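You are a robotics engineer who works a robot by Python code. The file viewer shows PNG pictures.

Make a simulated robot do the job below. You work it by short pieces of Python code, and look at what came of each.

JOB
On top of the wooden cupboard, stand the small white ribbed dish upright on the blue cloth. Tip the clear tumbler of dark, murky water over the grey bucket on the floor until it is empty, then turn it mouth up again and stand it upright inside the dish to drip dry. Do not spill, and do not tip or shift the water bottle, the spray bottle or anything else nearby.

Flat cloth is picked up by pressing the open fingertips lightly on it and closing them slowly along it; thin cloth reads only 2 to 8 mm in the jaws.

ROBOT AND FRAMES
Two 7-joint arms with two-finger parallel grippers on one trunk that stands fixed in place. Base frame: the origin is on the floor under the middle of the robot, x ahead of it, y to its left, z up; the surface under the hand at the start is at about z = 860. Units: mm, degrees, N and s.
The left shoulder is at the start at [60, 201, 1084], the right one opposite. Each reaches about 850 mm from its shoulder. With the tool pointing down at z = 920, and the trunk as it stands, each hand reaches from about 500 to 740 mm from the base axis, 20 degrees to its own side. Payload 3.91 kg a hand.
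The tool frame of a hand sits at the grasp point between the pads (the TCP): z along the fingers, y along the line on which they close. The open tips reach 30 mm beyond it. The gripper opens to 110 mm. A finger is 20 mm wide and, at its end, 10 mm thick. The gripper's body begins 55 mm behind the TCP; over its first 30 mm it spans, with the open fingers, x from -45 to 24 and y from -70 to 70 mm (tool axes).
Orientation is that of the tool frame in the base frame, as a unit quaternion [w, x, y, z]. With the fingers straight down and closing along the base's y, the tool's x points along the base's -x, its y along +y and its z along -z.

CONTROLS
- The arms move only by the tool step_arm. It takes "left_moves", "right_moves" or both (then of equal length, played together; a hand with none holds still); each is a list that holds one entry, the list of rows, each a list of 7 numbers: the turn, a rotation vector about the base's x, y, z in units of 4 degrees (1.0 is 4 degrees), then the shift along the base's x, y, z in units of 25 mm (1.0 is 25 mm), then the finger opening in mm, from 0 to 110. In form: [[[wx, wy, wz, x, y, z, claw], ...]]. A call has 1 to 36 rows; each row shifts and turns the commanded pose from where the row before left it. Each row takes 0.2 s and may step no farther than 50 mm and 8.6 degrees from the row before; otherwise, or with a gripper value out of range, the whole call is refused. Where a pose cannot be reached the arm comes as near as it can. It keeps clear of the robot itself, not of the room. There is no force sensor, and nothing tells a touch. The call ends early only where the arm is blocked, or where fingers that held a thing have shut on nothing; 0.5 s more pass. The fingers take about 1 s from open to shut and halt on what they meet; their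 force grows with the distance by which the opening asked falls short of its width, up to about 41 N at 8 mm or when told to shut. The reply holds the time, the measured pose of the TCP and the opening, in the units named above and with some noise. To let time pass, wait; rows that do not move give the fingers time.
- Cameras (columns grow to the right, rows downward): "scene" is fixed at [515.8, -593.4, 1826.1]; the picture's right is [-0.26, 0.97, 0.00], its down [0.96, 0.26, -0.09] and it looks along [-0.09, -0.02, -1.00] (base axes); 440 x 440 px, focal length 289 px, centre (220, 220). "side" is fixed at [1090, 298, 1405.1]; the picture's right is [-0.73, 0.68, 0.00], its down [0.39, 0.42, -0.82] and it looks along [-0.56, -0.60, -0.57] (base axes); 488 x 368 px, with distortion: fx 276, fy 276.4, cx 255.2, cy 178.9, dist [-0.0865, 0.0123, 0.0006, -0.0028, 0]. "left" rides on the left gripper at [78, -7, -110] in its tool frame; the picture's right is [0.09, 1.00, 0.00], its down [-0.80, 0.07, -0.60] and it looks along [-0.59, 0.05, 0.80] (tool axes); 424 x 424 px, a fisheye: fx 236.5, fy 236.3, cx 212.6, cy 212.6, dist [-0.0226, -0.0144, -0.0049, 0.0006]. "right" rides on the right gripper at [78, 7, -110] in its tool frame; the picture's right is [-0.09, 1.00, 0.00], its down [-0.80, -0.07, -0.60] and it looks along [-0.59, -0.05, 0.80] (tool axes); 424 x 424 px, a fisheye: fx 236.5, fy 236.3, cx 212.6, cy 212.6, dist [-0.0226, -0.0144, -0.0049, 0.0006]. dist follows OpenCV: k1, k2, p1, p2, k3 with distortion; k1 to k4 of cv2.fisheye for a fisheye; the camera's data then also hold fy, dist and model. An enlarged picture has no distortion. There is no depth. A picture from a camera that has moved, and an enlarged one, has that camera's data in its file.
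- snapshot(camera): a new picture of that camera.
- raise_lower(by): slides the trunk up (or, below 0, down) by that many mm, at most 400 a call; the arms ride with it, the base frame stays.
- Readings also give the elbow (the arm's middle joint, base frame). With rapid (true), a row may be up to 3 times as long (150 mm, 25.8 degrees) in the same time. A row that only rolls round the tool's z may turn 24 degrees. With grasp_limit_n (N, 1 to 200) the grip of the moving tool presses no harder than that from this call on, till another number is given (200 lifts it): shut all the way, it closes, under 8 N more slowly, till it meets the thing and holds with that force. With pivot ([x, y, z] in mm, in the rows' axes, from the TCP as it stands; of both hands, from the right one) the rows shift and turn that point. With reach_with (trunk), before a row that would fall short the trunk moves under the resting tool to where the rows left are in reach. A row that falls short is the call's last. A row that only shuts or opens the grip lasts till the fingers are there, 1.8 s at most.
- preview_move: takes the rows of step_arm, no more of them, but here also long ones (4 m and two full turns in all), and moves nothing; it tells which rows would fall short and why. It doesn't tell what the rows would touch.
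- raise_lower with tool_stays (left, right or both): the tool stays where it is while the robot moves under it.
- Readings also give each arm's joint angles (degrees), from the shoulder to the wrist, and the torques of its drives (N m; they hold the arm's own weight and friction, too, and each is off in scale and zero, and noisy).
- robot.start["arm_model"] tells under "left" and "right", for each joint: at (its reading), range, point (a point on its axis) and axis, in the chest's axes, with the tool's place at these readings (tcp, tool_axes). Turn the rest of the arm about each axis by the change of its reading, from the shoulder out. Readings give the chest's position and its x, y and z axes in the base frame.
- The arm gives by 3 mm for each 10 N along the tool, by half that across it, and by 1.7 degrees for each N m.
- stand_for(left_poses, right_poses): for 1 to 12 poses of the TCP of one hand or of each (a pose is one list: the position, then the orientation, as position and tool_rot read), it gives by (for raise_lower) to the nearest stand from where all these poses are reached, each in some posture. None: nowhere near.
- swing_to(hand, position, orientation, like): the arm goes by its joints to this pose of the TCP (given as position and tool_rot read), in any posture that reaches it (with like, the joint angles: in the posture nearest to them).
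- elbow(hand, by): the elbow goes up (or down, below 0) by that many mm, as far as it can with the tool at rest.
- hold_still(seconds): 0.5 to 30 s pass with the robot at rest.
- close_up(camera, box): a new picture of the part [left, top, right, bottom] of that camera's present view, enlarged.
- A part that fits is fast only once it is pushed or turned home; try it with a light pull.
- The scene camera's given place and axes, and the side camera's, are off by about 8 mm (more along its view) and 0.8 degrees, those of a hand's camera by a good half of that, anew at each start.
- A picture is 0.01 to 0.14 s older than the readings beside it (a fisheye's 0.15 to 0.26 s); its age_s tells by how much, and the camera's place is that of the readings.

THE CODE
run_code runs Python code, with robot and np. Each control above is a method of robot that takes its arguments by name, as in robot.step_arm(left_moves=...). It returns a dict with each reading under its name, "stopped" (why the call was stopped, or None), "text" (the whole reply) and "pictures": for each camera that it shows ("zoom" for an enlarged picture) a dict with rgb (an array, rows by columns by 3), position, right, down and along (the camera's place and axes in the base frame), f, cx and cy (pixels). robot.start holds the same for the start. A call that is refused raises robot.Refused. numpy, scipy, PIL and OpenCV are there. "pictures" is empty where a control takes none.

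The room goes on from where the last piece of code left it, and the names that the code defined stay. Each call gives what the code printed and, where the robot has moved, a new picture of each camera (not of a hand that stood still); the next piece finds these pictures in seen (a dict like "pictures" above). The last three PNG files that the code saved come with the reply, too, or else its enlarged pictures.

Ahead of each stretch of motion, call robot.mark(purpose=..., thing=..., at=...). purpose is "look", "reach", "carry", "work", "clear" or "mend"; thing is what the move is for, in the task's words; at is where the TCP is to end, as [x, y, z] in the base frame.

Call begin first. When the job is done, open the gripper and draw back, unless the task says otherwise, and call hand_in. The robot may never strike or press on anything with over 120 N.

Request:
begin()

```text
The code runs in /workdir/runs/start0.
t: 0.0
left_position: [439.6, -70.8, 1157.0]
left_tool_rot: [0.0, 0.0, 1.0, 0.001]
left_width: 110.0
left_joint angles: [-43.9, 39.8, -2.1, 66.9, -13.4, 87.1, 44.4]
left_joint torques: [-5.12, -14.52, 2.3, -6.38, 0.07, -0.1, -0.27]
left_elbow: [216.1, 150.6, 1379.2]
right_position: [345.5, -465.9, 1138.6]
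right_tool_rot: [-0.001, 0.0, 1.0, 0.001]
right_width: 110.2
right_joint angles: [35.3, 2.1, 6.4, 88.3, -18.0, 80.0, -27.2]
right_joint torques: [-2.45, -9.37, 2.47, -6.06, 0.03, -0.02, 0.01]
right_elbow: [70.9, -322.8, 1401.4]
trunk travel left (down, up): [-528.0, 62.0]
chest position: [2.2, -0.4, 1083.0]
chest axes: [[1.0, 0.0, -0.0015], [0.0, 1.0, 0.0012], [0.0015, -0.0012, 1.0]]
at 0 s; pictures: scene, right, left, side
```

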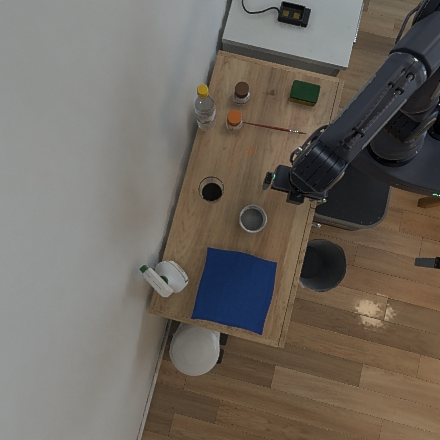

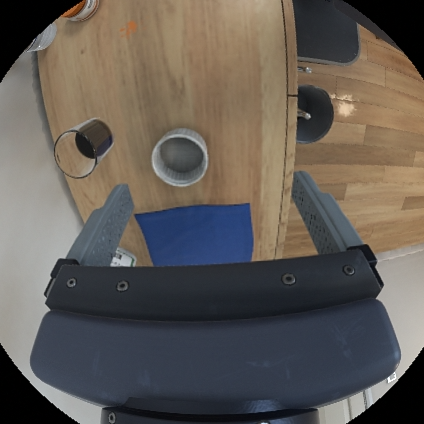

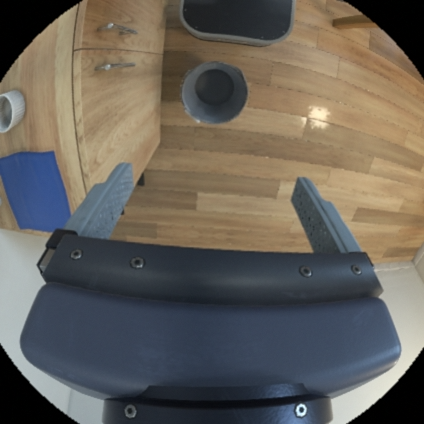

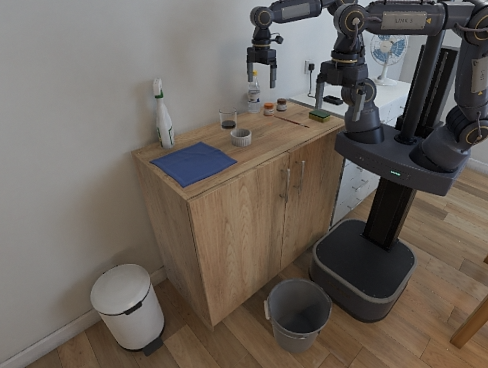

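```python
import json
from PIL import Image
s=robot.start
print(s.keys())
print(json.dumps(s['arm_model'],default=lambda a:np.array(a).tolist()))
for k,p in s['pictures'].items():
    print(k,{a:b for a,b in p.items() if a!='rgb'})
Z={}
Z['sc1']=robot.close_up(camera='scene',box=[185,160,285,260])['pictures']['zoom']
Z['sd1']=robot.close_up(camera='side',box=[200,90,280,160])['pictures']['zoom']
Z['r1']=robot.close_up(camera='right',box=[40,80,220,220])['pictures']['zoom']
for k,p in Z.items(): print(k,p['rgb'].shape,{a:b for a,b in p.items() if a!='rgb'})
```

```text
dict_keys(['stopped', 'text', 't', 'left_position', 'left_tool_rot', 'left_width', 'left_joint angles', 'left_joint torques', 'left_elbow', 'right_position', 'right_tool_rot', 'right_width', 'right_joint angles', 'right_joint torques', 'right_elbow', 'trunk travel left (down, up)', 'chest position', 'chest axes', 'pictures', 'arm_model'])
{"left": {"at": [-43.86, 39.79, -2.09, 66.88, -13.43, 87.1, 44.39], "range": [[-129.0, 129.0], [-84.0, 118.0], [-147.0, 147.0], [2.0, 152.0], [-164.0, 164.0], [-115.0, 115.0], [-172.0, 172.0]], "point": [[58.6, 147.3, -151.1], [58.4, 202.7, 0.1], [105.1, 187.3, 88.8], [214.0, 151.3, 295.7], [285.2, 81.6, 290.9], [436.6, -66.7, 280.7], [436.8, -66.8, 210.7]], "axis": [[-0.0014, 0.344, 0.939], [0.6933, 0.677, -0.247], [-0.4602, 0.152, -0.8747], [0.6726, 0.7029, -0.2317], [-0.7137, 0.6988, 0.0481], [0.6996, 0.7145, 0.0003], [-0.002, 0.0015, 1.0]], "slides": [false, false, false, false, false, false, false], "tcp": [437.0, -67.0, 75.7], "tool_axes": [[-1.0, 0.0001, -0.002], [0.0001, 1.0, -0.0015], [0.002, -0.0015, -1.0]]}, "right": {"at": [35.3, 2.15, 6.43, 88.3, -17.98, 80.03, -27.24], "range": [[-129.0, 129.0], [-84.0, 118.0], [-147.0, 147.0], [2.0, 152.0], [-164.0, 164.0],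 [-115.0, 115.0], [-172.0, 172.0]], "point": [[58.6, -145.1, -150.7], [58.4, -200.1, 0.6], [61.4, -236.8, 95.0], [68.3, -322.4, 315.5], [155.7, -367.5, 298.4], [341.6, -463.2, 262.2], [341.7, -463.3, 192.2]], "axis": [[0.0014, 0.3418, -0.9398], [0.5775, 0.767, 0.2798], [0.0292, -0.3619, 0.9318], [0.4825, 0.8215, 0.3039], [0.8759, -0.4512, -0.1708], [0.4579, 0.889, -0.0002], [0.002, -0.0013, -1.0]], "slides": [false, false, false, false, false, false, false], "tcp": [342.0, -463.5, 57.2], "tool_axes": [[-1.0, 0.0002, -0.002], [0.0002, 1.0, -0.0013], [0.002, -0.0013, -1.0]]}}
scene {'position': array([ 515.8, -593.4, 1826.1]), 'right': array([-0.257 ,  0.9664,  0.    ]), 'down': array([ 0.9625,  0.2559, -0.0899]), 'along': array([-0.0868, -0.0231, -0.996 ]), 'f': 288.8, 'cx': 220.0, 'cy': 220.0, 'age_s': 0.112}
right {'position': array([ 267.6, -460.7, 1247.4]), 'right': array([ 8.89e-02,  9.96e-01, -2.00e-04]), 'down': array([ 0.8011, -0.0714,  0.5943]), 'along': array([ 0.5919, -0.0529, -0.8043]), 'f': 236.5, 'cx': 212.6, 'cy': 212.6, 'fy': 236.3, 'dist': array([-0.0226, -0.0144, -0.0049,  0.0006]), 'model': 'fisheye', 'age_s': 0.194}
left {'position': array([ 360.3,  -76.7, 1268.6]), 'right': array([-0.088 ,  0.9961,  0.0012]), 'down': array([0.8022, 0.0702, 0.5929]), 'along': array([ 0.5905,  0.0531, -0.8053]), 'f': 236.5, 'cx': 212.6, 'cy': 212.6, 'fy': 236.3, 'dist': array([-0.0226, -0.0144, -0.0049,  0.0006]), 'model': 'fisheye', 'age_s': 0.249}
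side {'position': array([1090. ,  298. , 1405.1]), 'right': array([-0.7335,  0.6796,  0.    ]), 'down': array([ 0.3891,  0.4199, -0.8199]), 'along': array([-0.5573, -0.6014, -0.5725]), 'f': 276.0, 'cx': 255.2, 'cy': 178.9, 'fy': 276.4, 'dist': array([-0.0865,  0.0123,  0.0006, -0.0028,  0.    ]), 'model': 'radial', 'age_s': 0.112}
sc1 (440, 440, 3) {'position': array([ 515.8, -593.4, 1826.1]), 'right': array([-0.257 ,  0.9664,  0.    ]), 'down': array([ 0.9625,  0.2559, -0.0899]), 'along': array([-0.0868, -0.0231, -0.996 ]), 'f': 1270.6, 'cx': 154.0, 'cy': 264.0, 'age_s': 0.112}
sd1 (372, 488, 3) {'position': array([1090. ,  298. , 1405.1]), 'right': array([-0.7335,  0.6796,  0.    ]), 'down': array([ 0.3891,  0.4199, -0.8199]), 'along': array([-0.5573, -0.6014, -0.5725]), 'f': 1447.1, 'cx': 323.9, 'cy': 471.2, 'age_s': 0.112}
r1 (424, 424, 3) {'position': array([ 267.6, -460.7, 1247.4]), 'right': array([ 8.89e-02,  9.96e-01, -2.00e-04]), 'down': array([ 0.8011, -0.0714,  0.5943]), 'along': array([ 0.5919, -0.0529, -0.8043]), 'f': 367.1, 'cx': 410.8, 'cy': 362.7, 'age_s': 0.194}
at 0 s; pictures: 002_zoom.png, 003_zoom.png, 004_zoom.png
```

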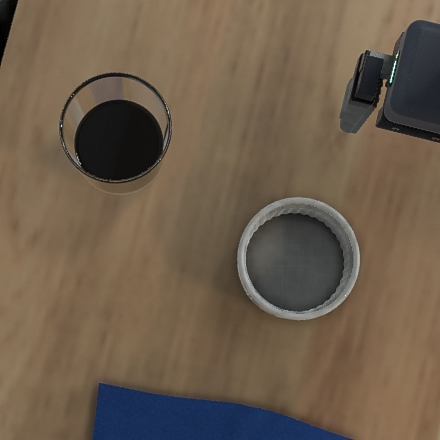

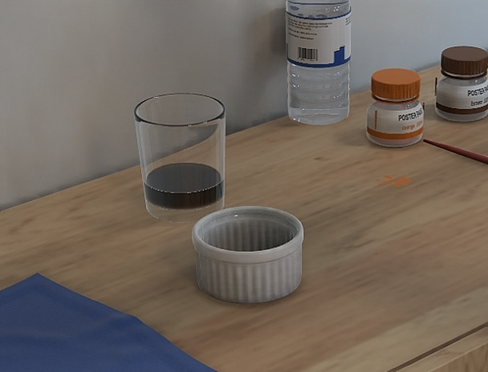

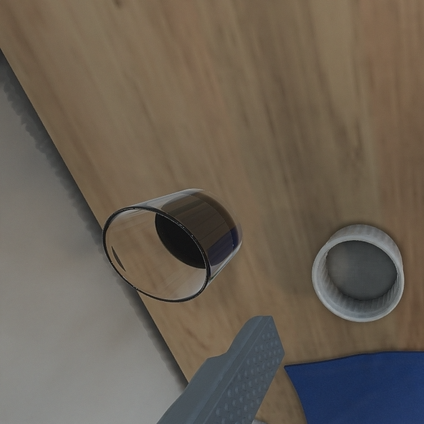

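```python
import cv2
from scipy.spatial.transform import Rotation as R
from scipy.optimize import least_squares
def ray(p,u,v):
    f=p['f'];fy=p.get('fy',f)
    K=np.array([[f,0,p['cx']],[0,fy,p['cy']],[0,0,1.]])
    pt=np.array([[[u,v]]],float)
    m=p.get('model')
    if m=='fisheye': x,y=cv2.fisheye.undistortPoints(pt,K,np.array(p['dist'],float))[0,0]
    elif m=='radial': x,y=cv2.undistortPoints(pt,K,np.array(p['dist'],float))[0,0]
    else: x,y=(u-p['cx'])/f,(v-p['cy'])/fy
    d=x*np.array(p['right'])+y*np.array(p['down'])+np.array(p['along'])
    return np.array(p['position'],float),d/np.linalg.norm(d)
def onz(p,u,v,z):
    o,d=ray(p,u,v);return o+d*(z-o[2])/d[2]
def proj(p,P):
    P=np.atleast_2d(P)-np.array(p['position'])
    c=np.stack([P@p['right'],P@p['down'],P@p['along']],1)
    f=p['f'];fy=p.get('fy',f)
    K=np.array([[f,0,p['cx']],[0,fy,p['cy']],[0,0,1.]])
    m=p.get('model')
    if m=='fisheye': return cv2.fisheye.projectPoints(c[None],np.zeros(3),np.zeros(3),K,np.array(p['dist'],float))[0][0]
    if m=='radial': return cv2.projectPoints(c,np.zeros(3),np.zeros(3),K,np.array(p['dist'],float))[0][:,0]
    return np.stack([f*c[:,0]/c[:,2]+p['cx'],fy*c[:,1]/c[:,2]+p['cy']],1)
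def tri(*obs):
    A=np.zeros((3,3));b=np.zeros(3);rs=[]
    for p,u,v in obs:
        o,d=ray(p,u,v);M=np.eye(3)-np.outer(d,d);A+=M;b+=M@o;rs.append((o,M))
    x=np.linalg.solve(A,b)
    return x.round(1),[round(float(np.linalg.norm(M@(x-o))),1) for o,M in rs]
def save(p,name,sc=2,pts=None):
    im=cv2.resize(np.ascontiguousarray(p['rgb']),None,fx=sc,fy=sc,interpolation=cv2.INTER_CUBIC)
    if pts is not None:
        for u,v in proj(p,pts):
            cv2.circle(im,(int(round((u+.5)*sc-.5)),int(round((v+.5)*sc-.5))),1,(255,0,0),-1)
    Image.fromarray(im).save(name)
print('dish rim',tri((Z['sc1'],298.5,258.5),(Z['sd1'],247.5,230),(Z['r1'],358,279)))
print('glass rim',tri((Z['sc1'],115.5,127),(Z['sd1'],179.5,110),(Z['r1'],157,254)))
Z['sc_b']=robot.close_up(camera='scene',box=[270,215,370,315])['pictures']['zoom']
Z['sd_b']=robot.close_up(camera='side',box=[240,265,360,360])['pictures']['zoom']
Z['l_b']=robot.close_up(camera='left',box=[160,40,270,150])['pictures']['zoom']
for k in ['sc_b','sd_b','l_b']: save(Z[k],k+'.png')
```

```text
dish rim (array([ 410.1, -520.7,  903.1]), [8.8, 4.9, 6.2])
glass rim (array([ 356.6, -671.8,  947.9]), [8.0, 6.1, 7.3])
at 0 s; pictures: sc_b.png, sd_b.png, l_b.png
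```

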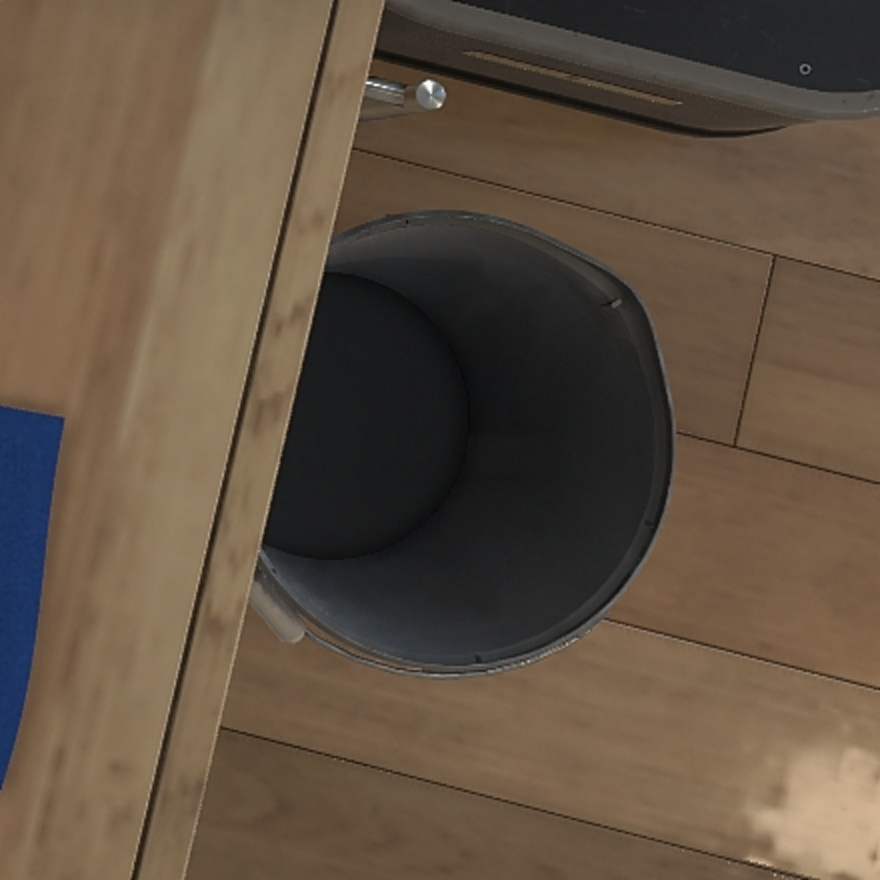

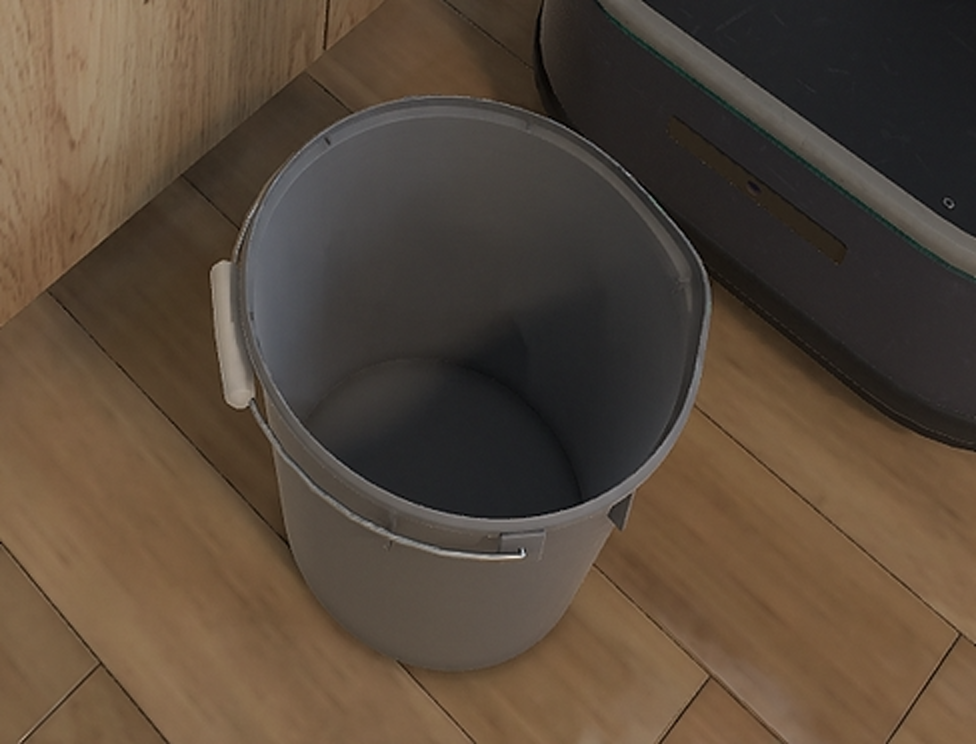

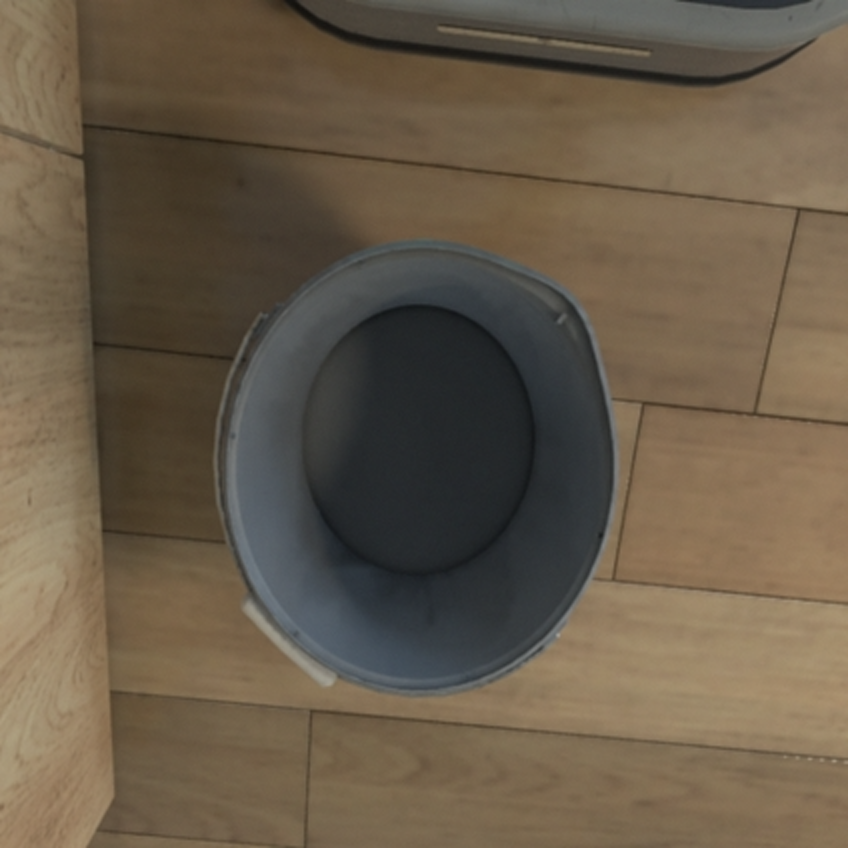

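```python
Z['sc_c']=robot.close_up(camera='scene',box=[180,230,300,350])['pictures']['zoom']
Z['sd_c']=robot.close_up(camera='side',box=[125,115,255,213])['pictures']['zoom']
Z['l_c']=robot.close_up(camera='left',box=[0,80,110,240])['pictures']['zoom']
for k in ['sc_c','sd_c','l_c']: save(Z[k],k+'.png')
```

```text
at 0 s; pictures: sc_c.png, sd_c.png, l_c.png
```

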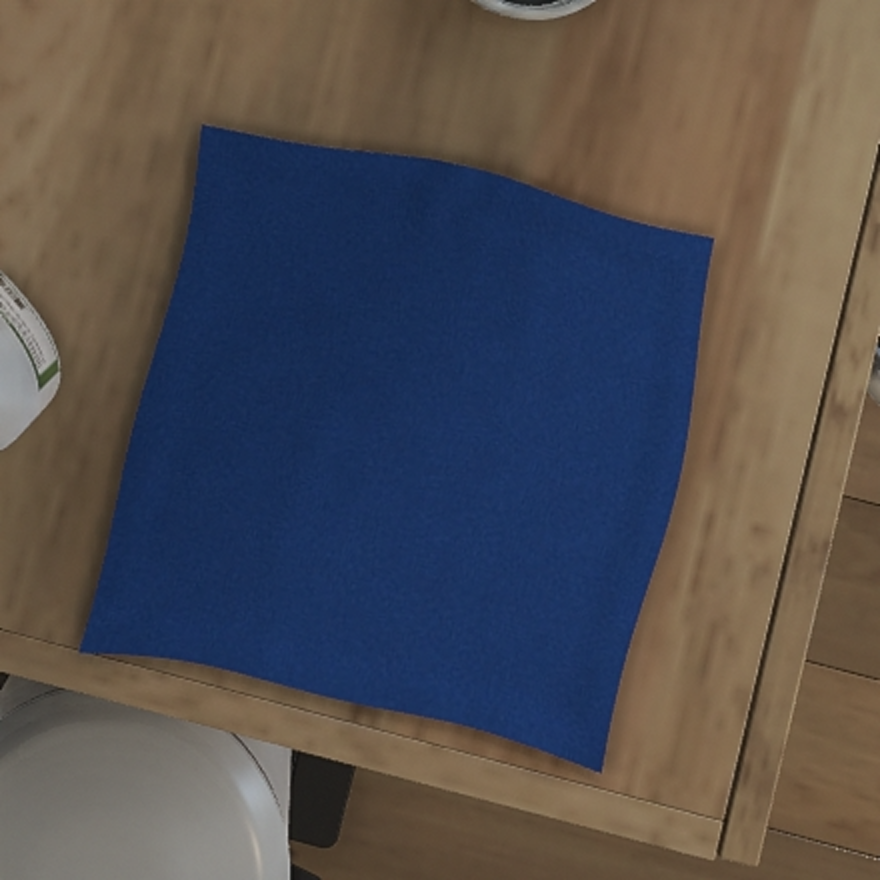

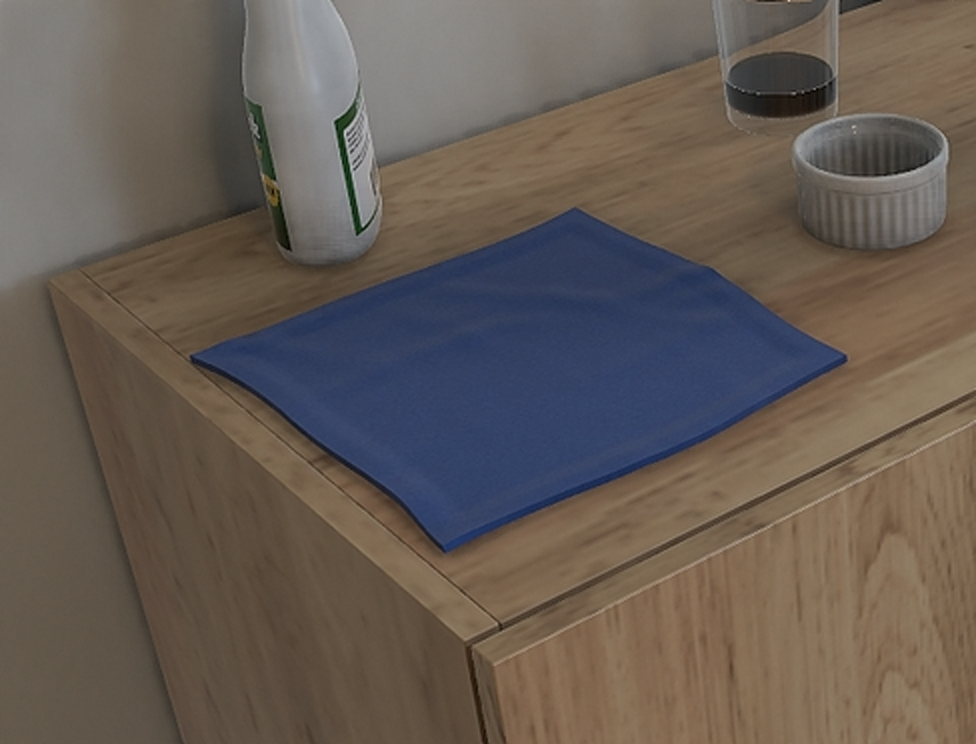

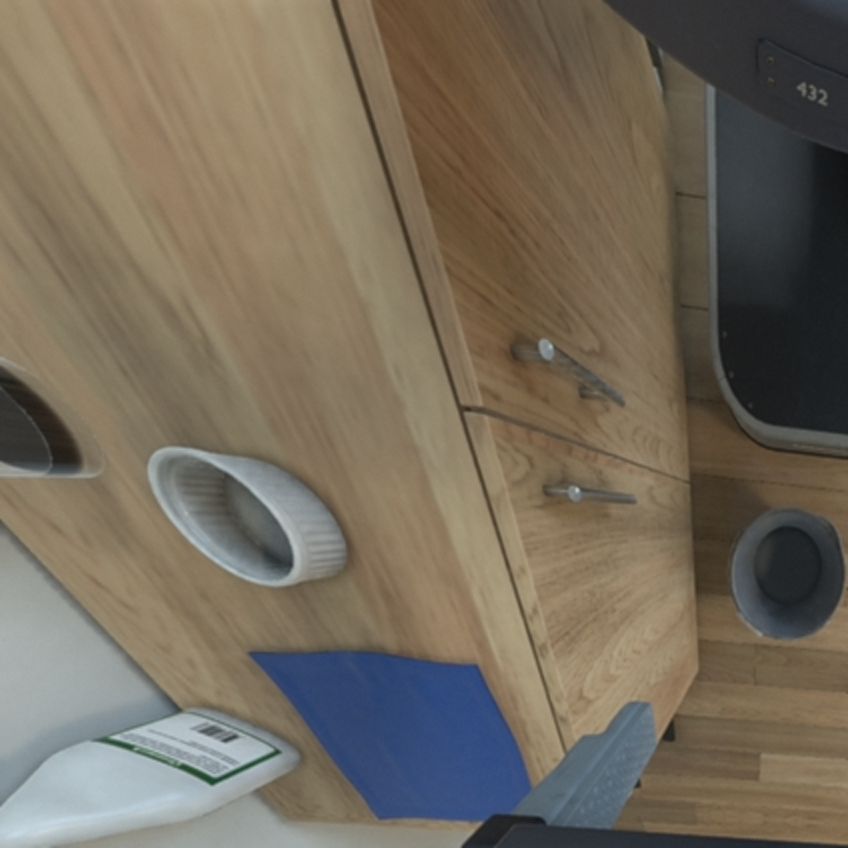

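```python
Z['r_c']=robot.close_up(camera='right',box=[120,50,330,260])['pictures']['zoom']
Z['r_d']=robot.close_up(camera='right',box=[145,122,216,193])['pictures']['zoom']
Z['r_g']=robot.close_up(camera='right',box=[48,112,120,184])['pictures']['zoom']
for k in ['r_c','r_d','r_g']: save(Z[k],k+'.png')
```

```text
at 0 s; pictures: r_c.png, r_d.png, r_g.png
```

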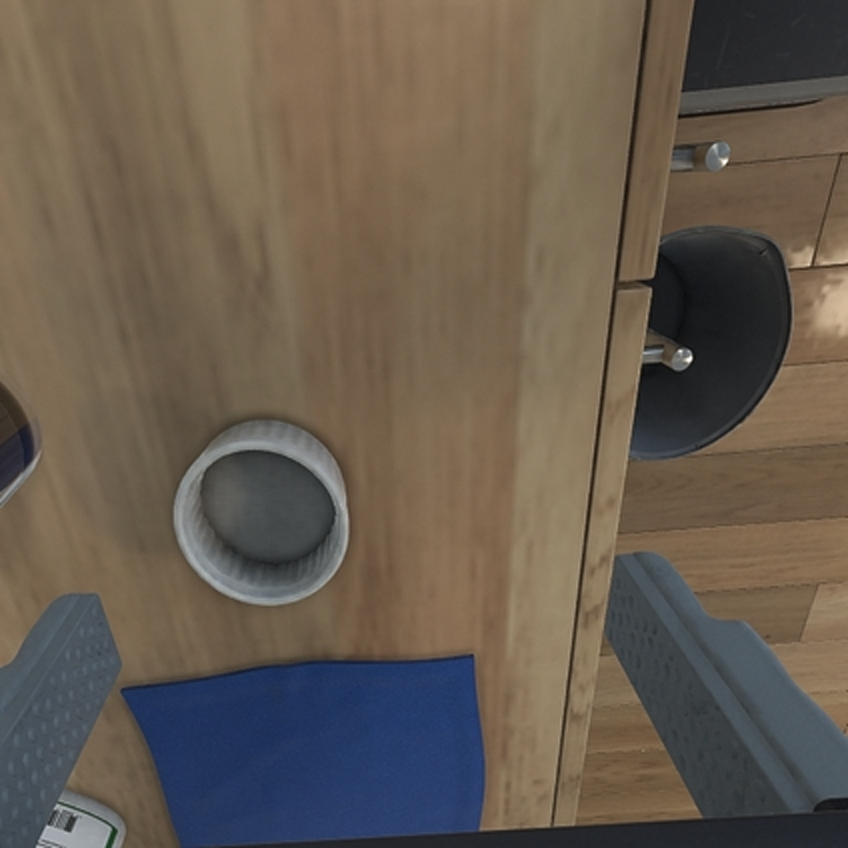

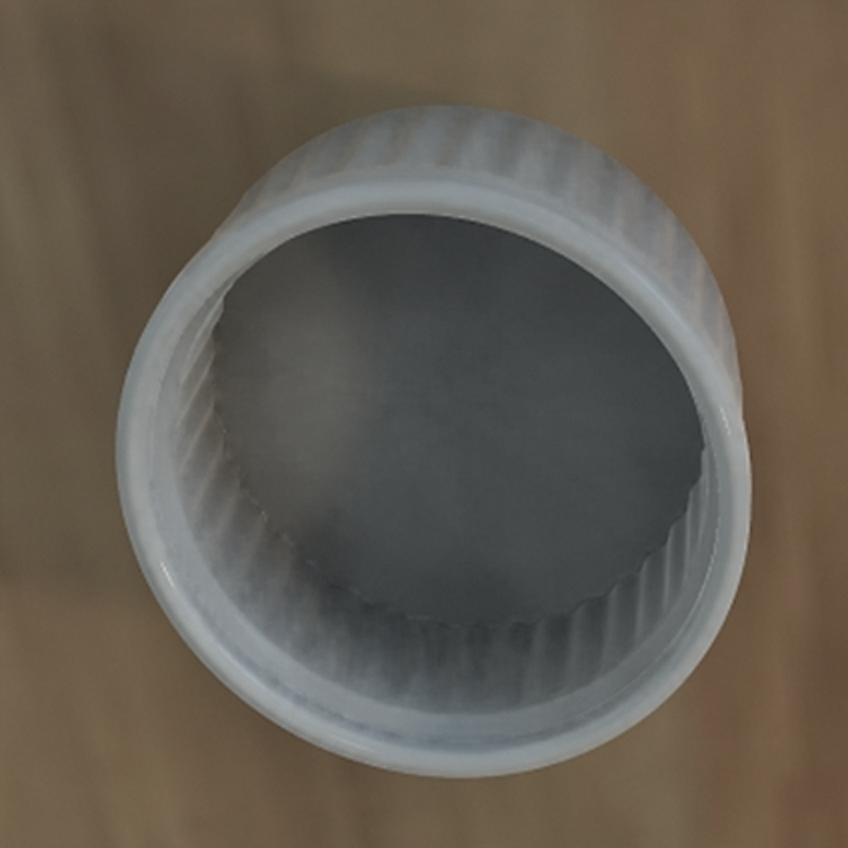

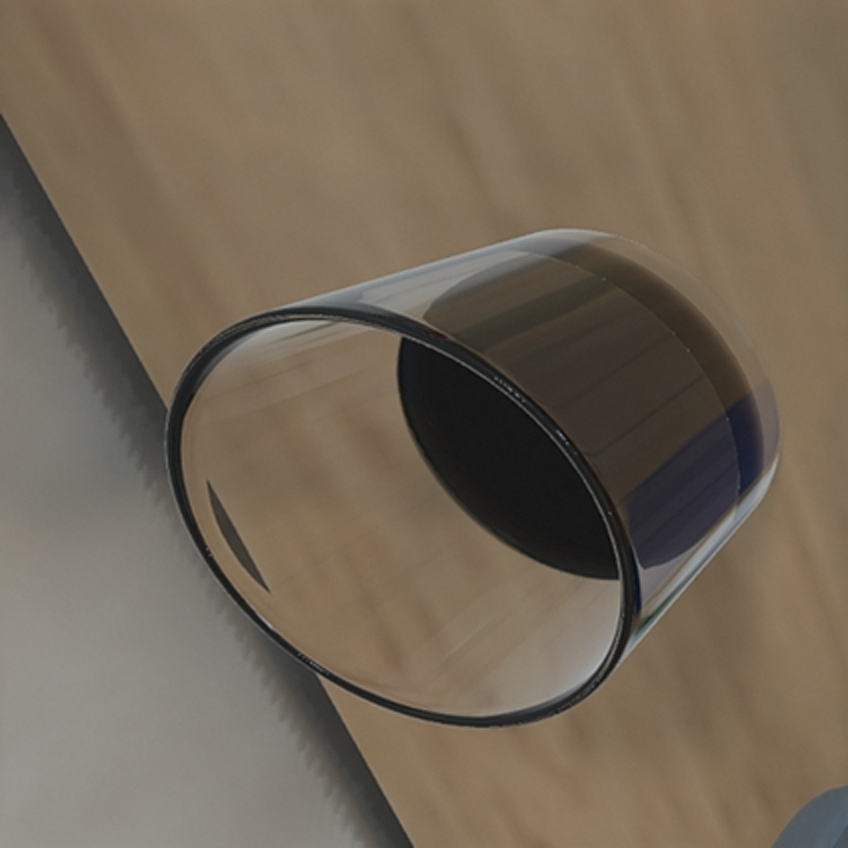

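```python
Z['sc_d']=robot.close_up(camera='scene',box=[196,168,270,242])['pictures']['zoom']
Z['sd_d']=robot.close_up(camera='side',box=[205,105,265,150])['pictures']['zoom']
Z['sd_w']=robot.close_up(camera='side',box=[130,50,350,216])['pictures']['zoom']
for k in ['sc_d','sd_d','sd_w']: save(Z[k],k+'.png')
```

```text
at 0 s; pictures: sc_d.png, sd_d.png, sd_w.png
```

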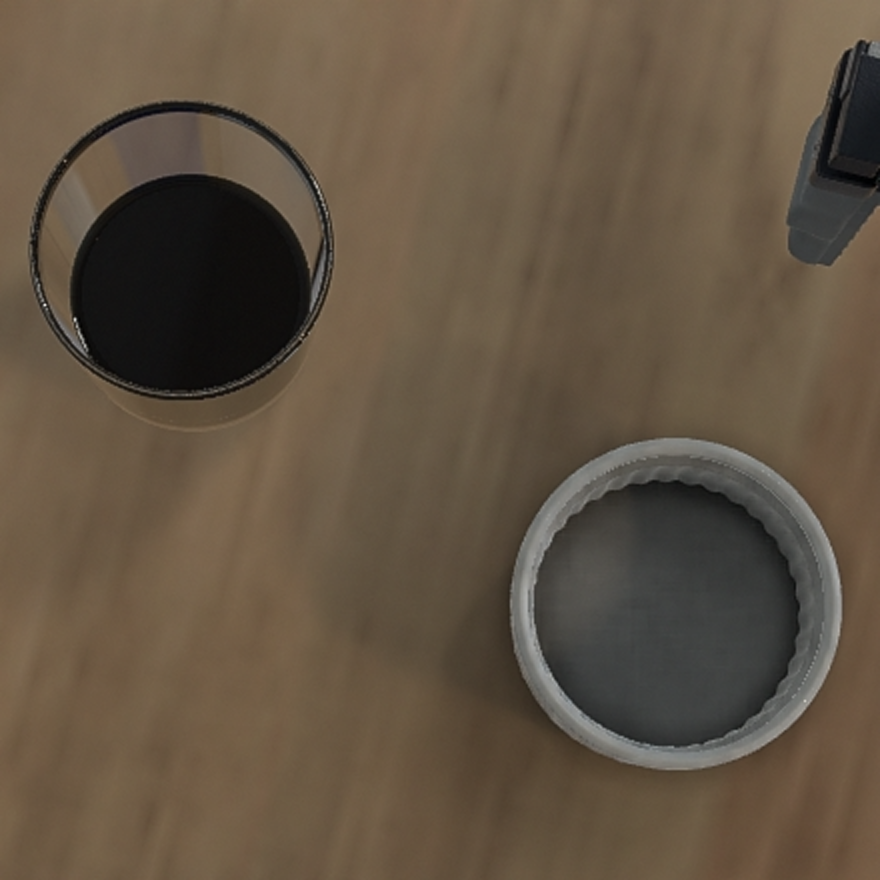

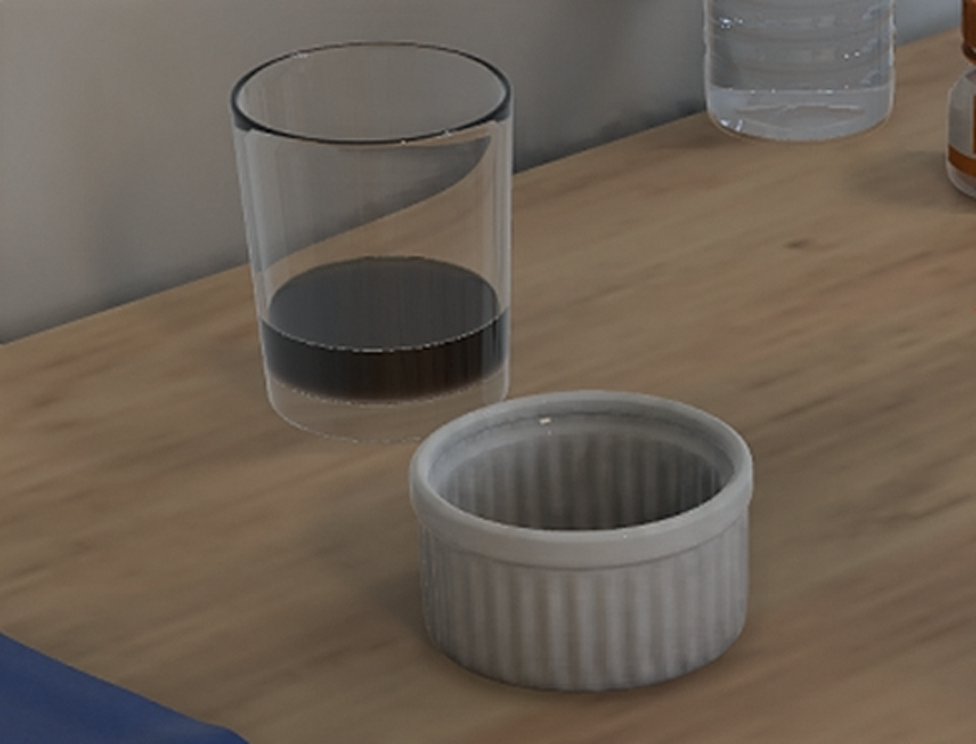

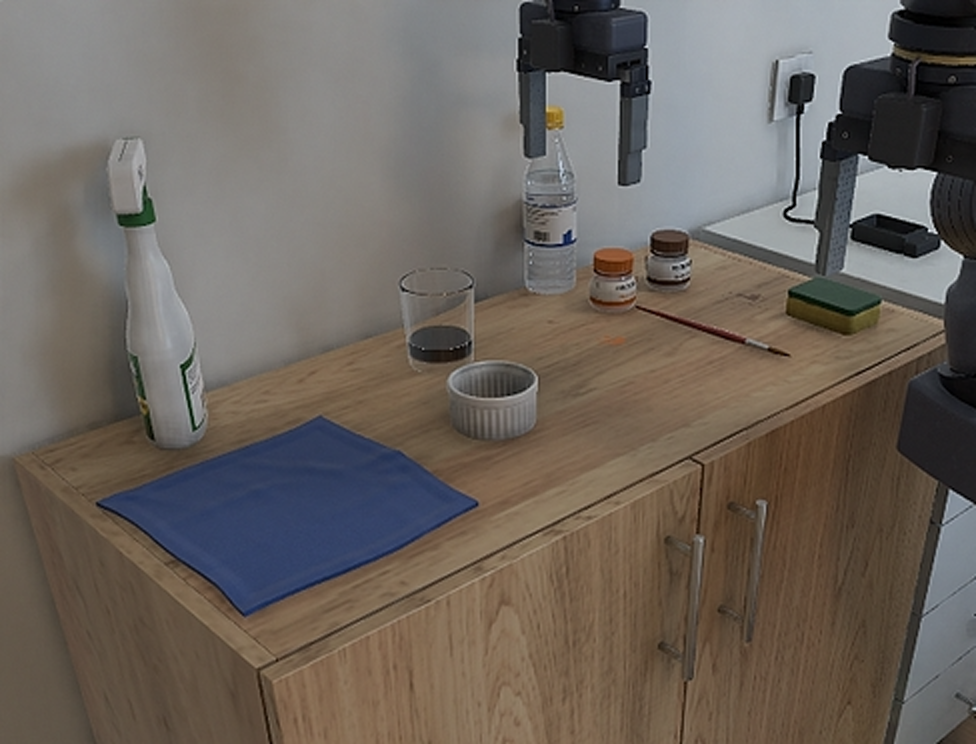

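```python
camof=lambda k:{'sc':'scene','sd':'side','r':'right','l':'left'}[k.split('_')[0]]
pts={
'clA':[('sc_c',202,125),('sd_c',575,208),('l_c',248,652),('r_c',121,690)],
'clB':[('sc_c',713,239),('sd_c',847,355),('l_c',478,665),('r_c',473,656)],
'clC':[('sc_c',602,772),('sd_c',445,545)],
'clD':[('sc_c',80,652),('sd_c',191,356),('l_c',377,818)],
'h1':[('sc_b',431,94),('r_c',682,358),('l_c',574,493),('sd_w',699,537)],
'h2':[('r_c',718,155),('l_c',546,349),('sd_w',762,502)],
'notch':[('sc_b',615,303),('sd_b',683,281),('l_b',561,318),('r_c',762,252)],
'fl1':[('sc_b',774,255),('l_b',797,209),('r_c',840,154)],
'fl2':[('sc_b',735,446),('l_b',757,413),('r_c',812,266)],
'corner':[('sc_c',722,821),('sd_c',500,626)],
'gap':[('r_c',617,285),('l_c',463,408),('sd_w',692,458)],
}
circ={
'dish':[('sc_d',510,603),('sc_d',842,603),('sc_d',676,437),('sc_d',676,770),
        ('r_d',116,455),('r_d',751,505),('r_d',460,777),('r_d',200,664),
        ('sd_d',410,474),('sd_d',753,467),('sd_d',582,393),('l_c',149,468),('l_c',268,586)],
'glass':[('sc_d',29,250),('sc_d',334,250),('sc_d',182,100),('sc_d',182,399),
        ('r_g',165,440),('r_g',490,728),('r_g',640,590),('r_g',310,305),
        ('sd_d',231,101),('sd_d',513,90),('sd_d',372,41),('sd_d',372,146)],
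'bucket':[('sc_b',440,210),('sc_b',440,676),('sc_b',675,450),('l_b',420,240),('l_b',420,695),('l_b',224,460),('l_b',618,470),
        ('sd_b',440,96),('sd_b',238,280),('sd_b',505,530),('sd_b',670,445)],
}
cams=['scene','side','right','left']
def corr(p,c):
    # c: shift and turn in the camera's own axes
    M=np.stack([p['right'],p['down'],p['along']],1)
    q=dict(p);q['position']=np.array(p['position'])+M@c[:3]
    M2=M@R.from_rotvec(np.radians(c[3:])).as_matrix()
    q['right'],q['down'],q['along']=M2.T
    return q
def circres(p,u,v,c):
    a=np.linspace(0,2*np.pi,181)
    P=np.stack([c[0]+c[3]*np.cos(a),c[1]+c[3]*np.sin(a),c[2]+0*a],1)
    q=proj(p,P);x=np.array([u,v])
    i=np.argmin(np.linalg.norm((q[1:]+q[:-1])/2-x,axis=1));t=q[i+1]-q[i];t/=np.linalg.norm(t)
    e=x-q[i];return t[0]*e[1]-t[1]*e[0]
cinit={'dish':[410,-520,903,45],'glass':[356,-672,948,39],'bucket':[500,-100,270,140]}
def bundle():
    pk=list(pts);ck=list(circ)
    x0=np.concatenate([np.zeros(24)]+[tri(*[(Z[k],u/2,v/2) for k,u,v in pts[n]])[0] for n in pk]+[cinit[n] for n in ck])
    def res(x):
        C={c:x[6*i:6*i+6] for i,c in enumerate(cams)}
        Q={k:corr(p,C[camof(k)]) for k,p in Z.items() if '_' in k}
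        r=[]
        for c in cams:
            sg=np.array([5,5,8,.5,.5,.5])*(1 if c in('scene','side') else .55)
            r+=list(C[c]/sg)
        for i,n in enumerate(pk):
            P=x[24+3*i:27+3*i]
            for k,u,v in pts[n]: r+=list((proj(Q[k],P)[0]-[u/2,v/2])/max(.7,Z[k]['f']*.001))
        o=24+3*len(pk)
        for i,n in enumerate(ck):
            for k,u,v in circ[n]: r.append(circres(Q[k],u/2,v/2,x[o+4*i:o+4*i+4])/max(1,Z[k]['f']*.001))
        for n in('fl1','fl2'): r.append(x[24+3*pk.index(n)+2]/2)
        return np.array(r)
    sol=least_squares(res,x0,loss='soft_l1',x_scale='jac');x=sol.x
    sd=np.sqrt(np.diag(np.linalg.inv(sol.jac.T@sol.jac)))
    C={c:x[6*i:6*i+6] for i,c in enumerate(cams)}
    print('cost',sol.cost,len(sol.fun),np.abs(sol.fun).max())
    for c in cams:print(c,C[c].round(2))
    out={}
    for i,n in enumerate(pk): out[n]=x[24+3*i:27+3*i];print(n,out[n].round(1),sd[24+3*i:27+3*i].round(1))
    o=24+3*len(pk)
    for i,n in enumerate(ck): out[n]=x[o+4*i:o+4*i+4];print(n,out[n].round(1),sd[o+4*i:o+4*i+4].round(1))
    return C,out
C,W=bundle()
```

```text
cost 15.714824672390439 132 2.045102318259967
scene [ -0.6   -1.17 -10.24  -0.14  -0.49   0.75]
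side [-0.85 -0.11 -8.67  0.24  0.24  0.19]
right [ 1.3  -4.09  0.38  0.3   0.56 -0.14]
left [-1.66  0.78  3.02 -0.06  0.01 -0.16]
clA [ 533.9 -642.3  865.3] [3.6 3.2 3.6]
clB [ 526.6 -404.3  865. ] [3.3 2.9 3.3]
clC [ 766.8 -399.1  867.6] [3.8 3.2 3.4]
clD [ 774.4 -637.1  865.7] [4.1 3.5 3.9]
h1 [ 365.  -281.4  815.5] [3.2 2.9 3.3]
h2 [ 272.2 -281.2  815.6] [3.3 2.9 3.5]
notch [382.   27.  254.5] [4.6 4.8 5.7]
fl1 [299.  229.7   0.5] [5.5 5.9 2.1]
fl2 [ 4.381e+02  2.326e+02 -2.000e-01] [5.4 5.9 2. ]
corner [ 776.1 -340.9  860. ] [3.8 3.2 3.4]
gap [ 318.7 -336.6  858.6] [3.2 2.8 3.4]
dish [ 408.9 -520.7  906.3   45.1] [3.3 2.8 3.4 0.3]
glass [ 355.3 -671.4  951.9   40.2] [3.4 3.2 3.6 0.3]
bucket [489.1 -57.4 262.1 139.7] [4.6 4.7 5.8 0.9]
at 0 s; pictures: none, as the robot has not moved
```

```python
Q={k:corr(p,C[camof(k)]) for k,p in Z.items() if '_' in k}
def circle(x,y,z,r,n=72):
    a=np.linspace(0,2*np.pi,n,endpoint=False);return np.stack([x+r*np.cos(a),y+r*np.sin(a),z+0*a],1)
g=W['glass'];d=W['dish']
PP=np.vstack([circle(*g),circle(g[0],g[1],861,35),circle(g[0],g[1],890,35),circle(*d),circle(d[0],d[1],861,42),circle(d[0],d[1],866,38)])
for k in['sc_d','sd_d','r_g']: save(Q[k],k+'.png',pts=PP)
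S={k:corr(p,C[k]) for k,p in s['pictures'].items()}
print('spray top',tri((S['scene'],143,268),(Q['sd_w'],66,69)),tri((S['scene'],169,293),(Q['sd_w'],60,84)))
print('spray base',onz(S['scene'],176,275,860),onz(Q['sd_w'],88,215,860))
print('bottle',tri((S['scene'],202,90),(Q['sd_w'],277,54)))
print('orange',tri((S['scene'],234,117),(Q['sd_w'],307,128)))
print('back edge',onz(Q['sd_w'],8,228,860),onz(S['scene'],219,51,860),'front',onz(Q['sc_c'],379,433,860),onz(S['scene'],344,82,860))
```

```text
spray top (array([ 616.7, -769. , 1127.3]), [0.0, 0.0]) (array([ 662.5, -694. , 1124.1]), [3.3, 3.3])
spray base [ 649.92152408 -721.5465233   860.        ] [ 650.59845609 -724.43726594  860.        ]
bottle (array([ 113.3, -751.9, 1075.3]), [3.4, 3.4])
orange (array([  98.1, -660.2,  919.9]), [1.3, 1.3])
back edge [ 788.87561584 -780.83597659  860.        ] [-152.50418279 -776.35722364  860.        ] front [ 791.02679628 -321.10090883  860.        ] [-145.5108987  -319.76447409  860.        ]
at 0 s; pictures: sc_d.png, sd_d.png, r_g.png
```

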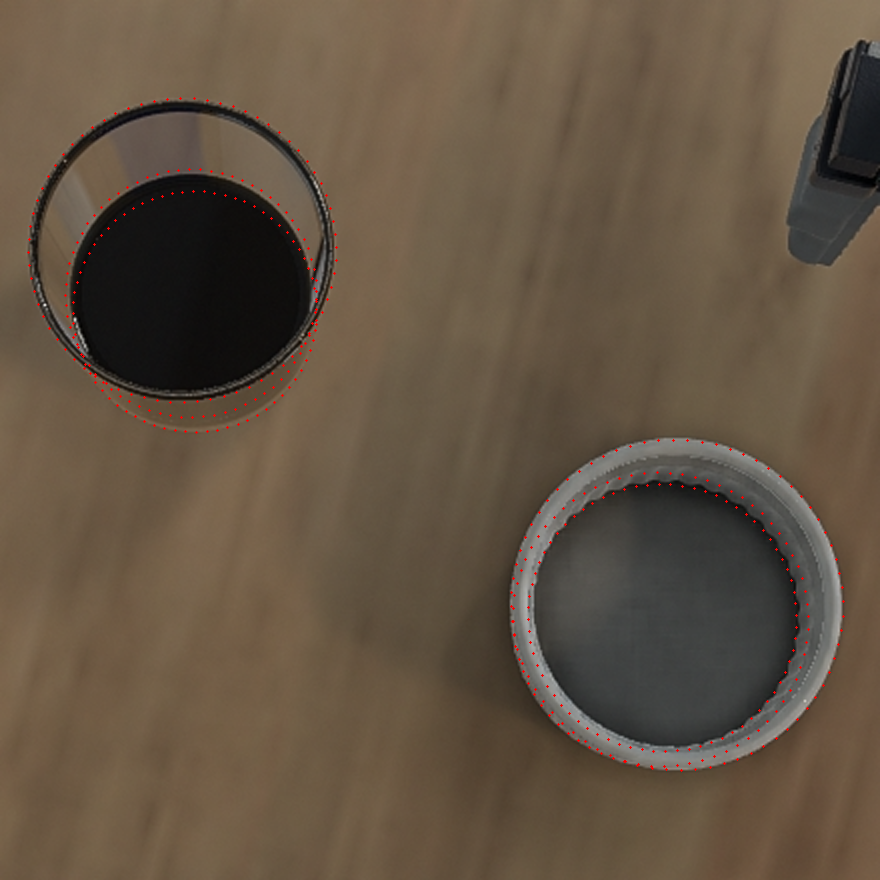

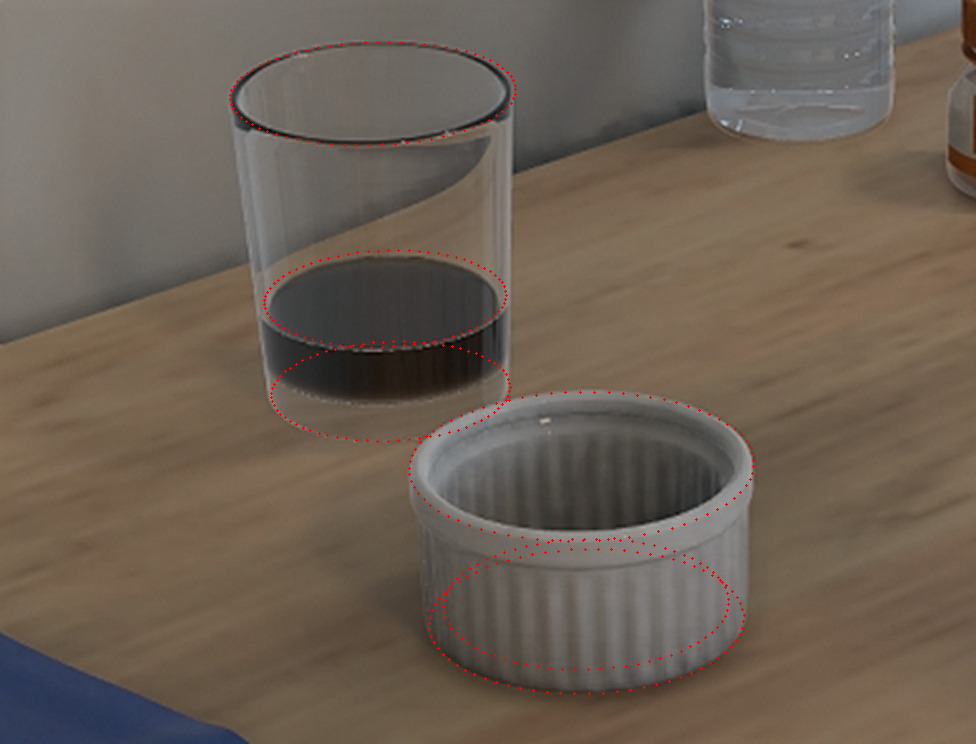

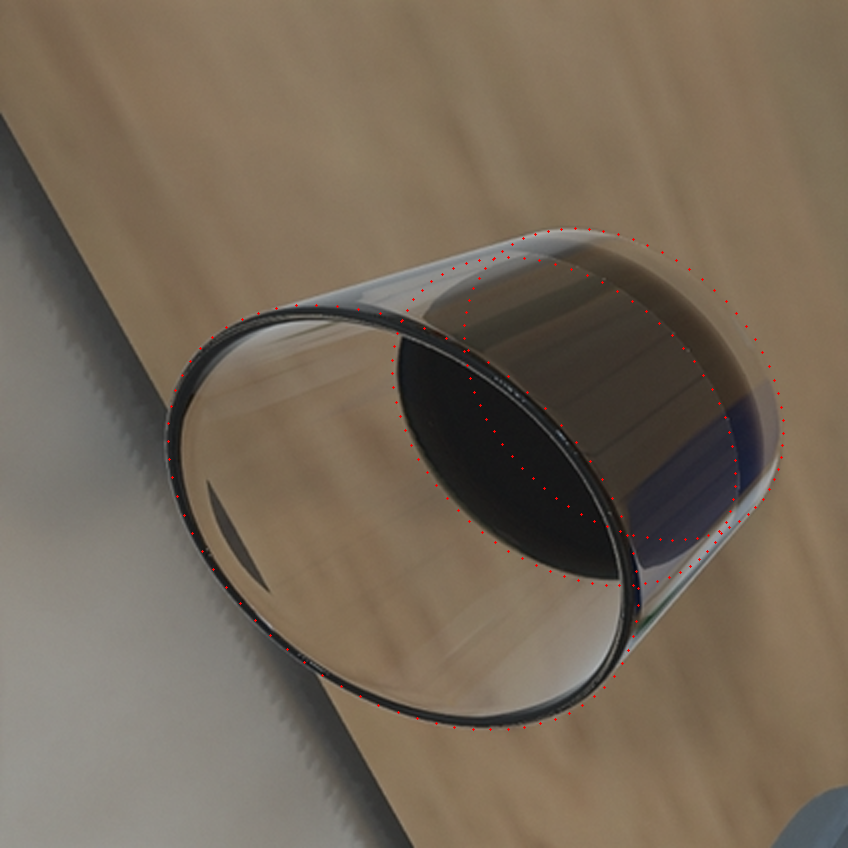

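```python
AM=s['arm_model']
def fk(q,side='right',chest=(2.2,-.4,1083)):
    m=AM[side];T=np.eye(3);t=np.zeros(3);P=[]
    for i in range(7):
        p=np.array(m['point'][i]);a=np.array(m['axis'][i]);a=a/np.linalg.norm(a)
        P.append(T@p+t)
        Ri=R.from_rotvec(a*np.radians(q[i]-m['at'][i])).as_matrix()
        t=T@(p-Ri@p)+t;T=T@Ri
    A=T@np.array(m['tool_axes']).T
    return T@np.array(m['tcp'])+t+chest,R.from_matrix(A),np.array(P)+chest
rng=np.array(AM['right']['range'])
def ik(p,r,q0,side='right',dz=0,w=.02):
    ch=np.array([2.2,-.4,1083+dz])
    def f(q):
        a,b,_=fk(q,side,ch)
        return np.concatenate([a-p,(b*r.inv()).as_rotvec()*300,w*(q-q0)])
    so=least_squares(f,np.clip(q0,rng[:,0]+3.1,rng[:,1]-3.1),bounds=(rng[:,0]+3,rng[:,1]-3))
    return so.x,np.linalg.norm(so.fun[:6]),fk(so.x,side,ch)[2]
DOWN=R.from_quat([0,1,0,0])
def ori(az,pitch): return R.from_euler('z',az,degrees=True)*R.from_euler('y',pitch-90,degrees=True)*DOWN
def q2r(q): return R.from_quat([q[1],q[2],q[3],q[0]])
def r2q(r): x=r.as_quat();return [x[3],x[0],x[1],x[2]]
def interp(p0,r0,p1,r1,n):
    w=(r1*r0.inv()).as_rotvec()
    return [(np.array(p0)+(np.array(p1)-p0)*i/n,R.from_rotvec(w*i/n)*r0) for i in range(1,n+1)]
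def sim(wps,q,p,r,dz=0,n=6,verbose=True):
    for name,p1,r1 in wps:
        em=0
        for a,b in interp(np.array(p,float),r,p1,r1,n):
            q,e,P=ik(a,b,q,dz=dz);em=max(em,e)
        p,r=np.array(p1,float),r1
        if verbose:print(name,q.round(0),'err',round(em,1),'elb',P[3].round(0),'wr',P[5].round(0))
    return q,p,r
np.set_printoptions(suppress=True,linewidth=160)
q0=np.array(s['right_joint angles']);p0=np.array(s['right_position']);r0=q2r(s['right_tool_rot'])
st=sim([('dish',[409,-521,905],ori(-30,90)),('up',[409,-521,950],ori(-30,90)),('cloth',[640,-505,910],ori(-30,90)),('up',[620,-505,990],ori(-30,90)),
('pre',[310,-590,990],ori(-60,35)),('grasp',[355,-671,932],ori(-60,35)),('lift',[355,-640,1000],ori(-60,35)),('out',[489,-130,950],ori(0,35))],q0,p0,r0)
sim([('place',[640,-505,940],ori(-28,35))],*st)
print(robot.stand_for(right_poses=[[640,-505,910]+r2q(ori(-30,90)),[355,-671,932]+r2q(ori(-60,35)),[640,-505,940]+r2q(ori(-28,35))])['text'])
Z['sd_k']=robot.close_up(camera='side',box=[150,130,240,195])['pictures']['zoom']
p=corr(Z['sd_k'],C['side']);p['rgb']=np.clip((p['rgb'].astype(float)-25)*3,0,255).astype(np.uint8)
save(p,'a.png',pts=circle(650,-495,866,42))
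```

```text
dish [ 39.  33.  -2.  86. -19.  49.   1.] err 0.0 elb [ 202. -405. 1313.] wr [ 409. -521. 1110.]
up [ 37.  28.  -1.  85. -18.  56.   0.] err 0.0 elb [ 186. -393. 1332.] wr [ 409. -521. 1155.]
cloth [ 25.  76.  -0.   5. -18.  90.   3.] err 4.9 elb [ 357. -361. 1113.] wr [ 635. -502. 1115.]
up [ 24.  66.  -0.  12. -18.  94.   3.] err 3.1 elb [ 342. -365. 1173.] wr [ 620. -505. 1195.]
pre [  45.   11.   -9.  126. -160.   30.  157.] err 0.1 elb [ 104. -356. 1381.] wr [ 226. -445. 1108.]
grasp [  60.   28.    5.  107. -161.   29.  153.] err 0.0 elb [ 139. -433. 1316.] wr [ 271. -526. 1050.]
lift [  52.   16.    1.  112. -147.   24.  143.] err 0.0 elb [ 117. -381. 1364.] wr [ 271. -495. 1118.]
out [   8.   41.   24.  131. -145.   56.  133.] err 0.0 elb [ 279. -318. 1313.] wr [ 321. -130. 1068.]
place [  29.   44.    3.   83. -140.   17.  125.] err 0.0 elb [ 267. -391. 1271.] wr [ 492. -426. 1058.]
by: None
at 0 s; pictures: scene, side, a.png
```

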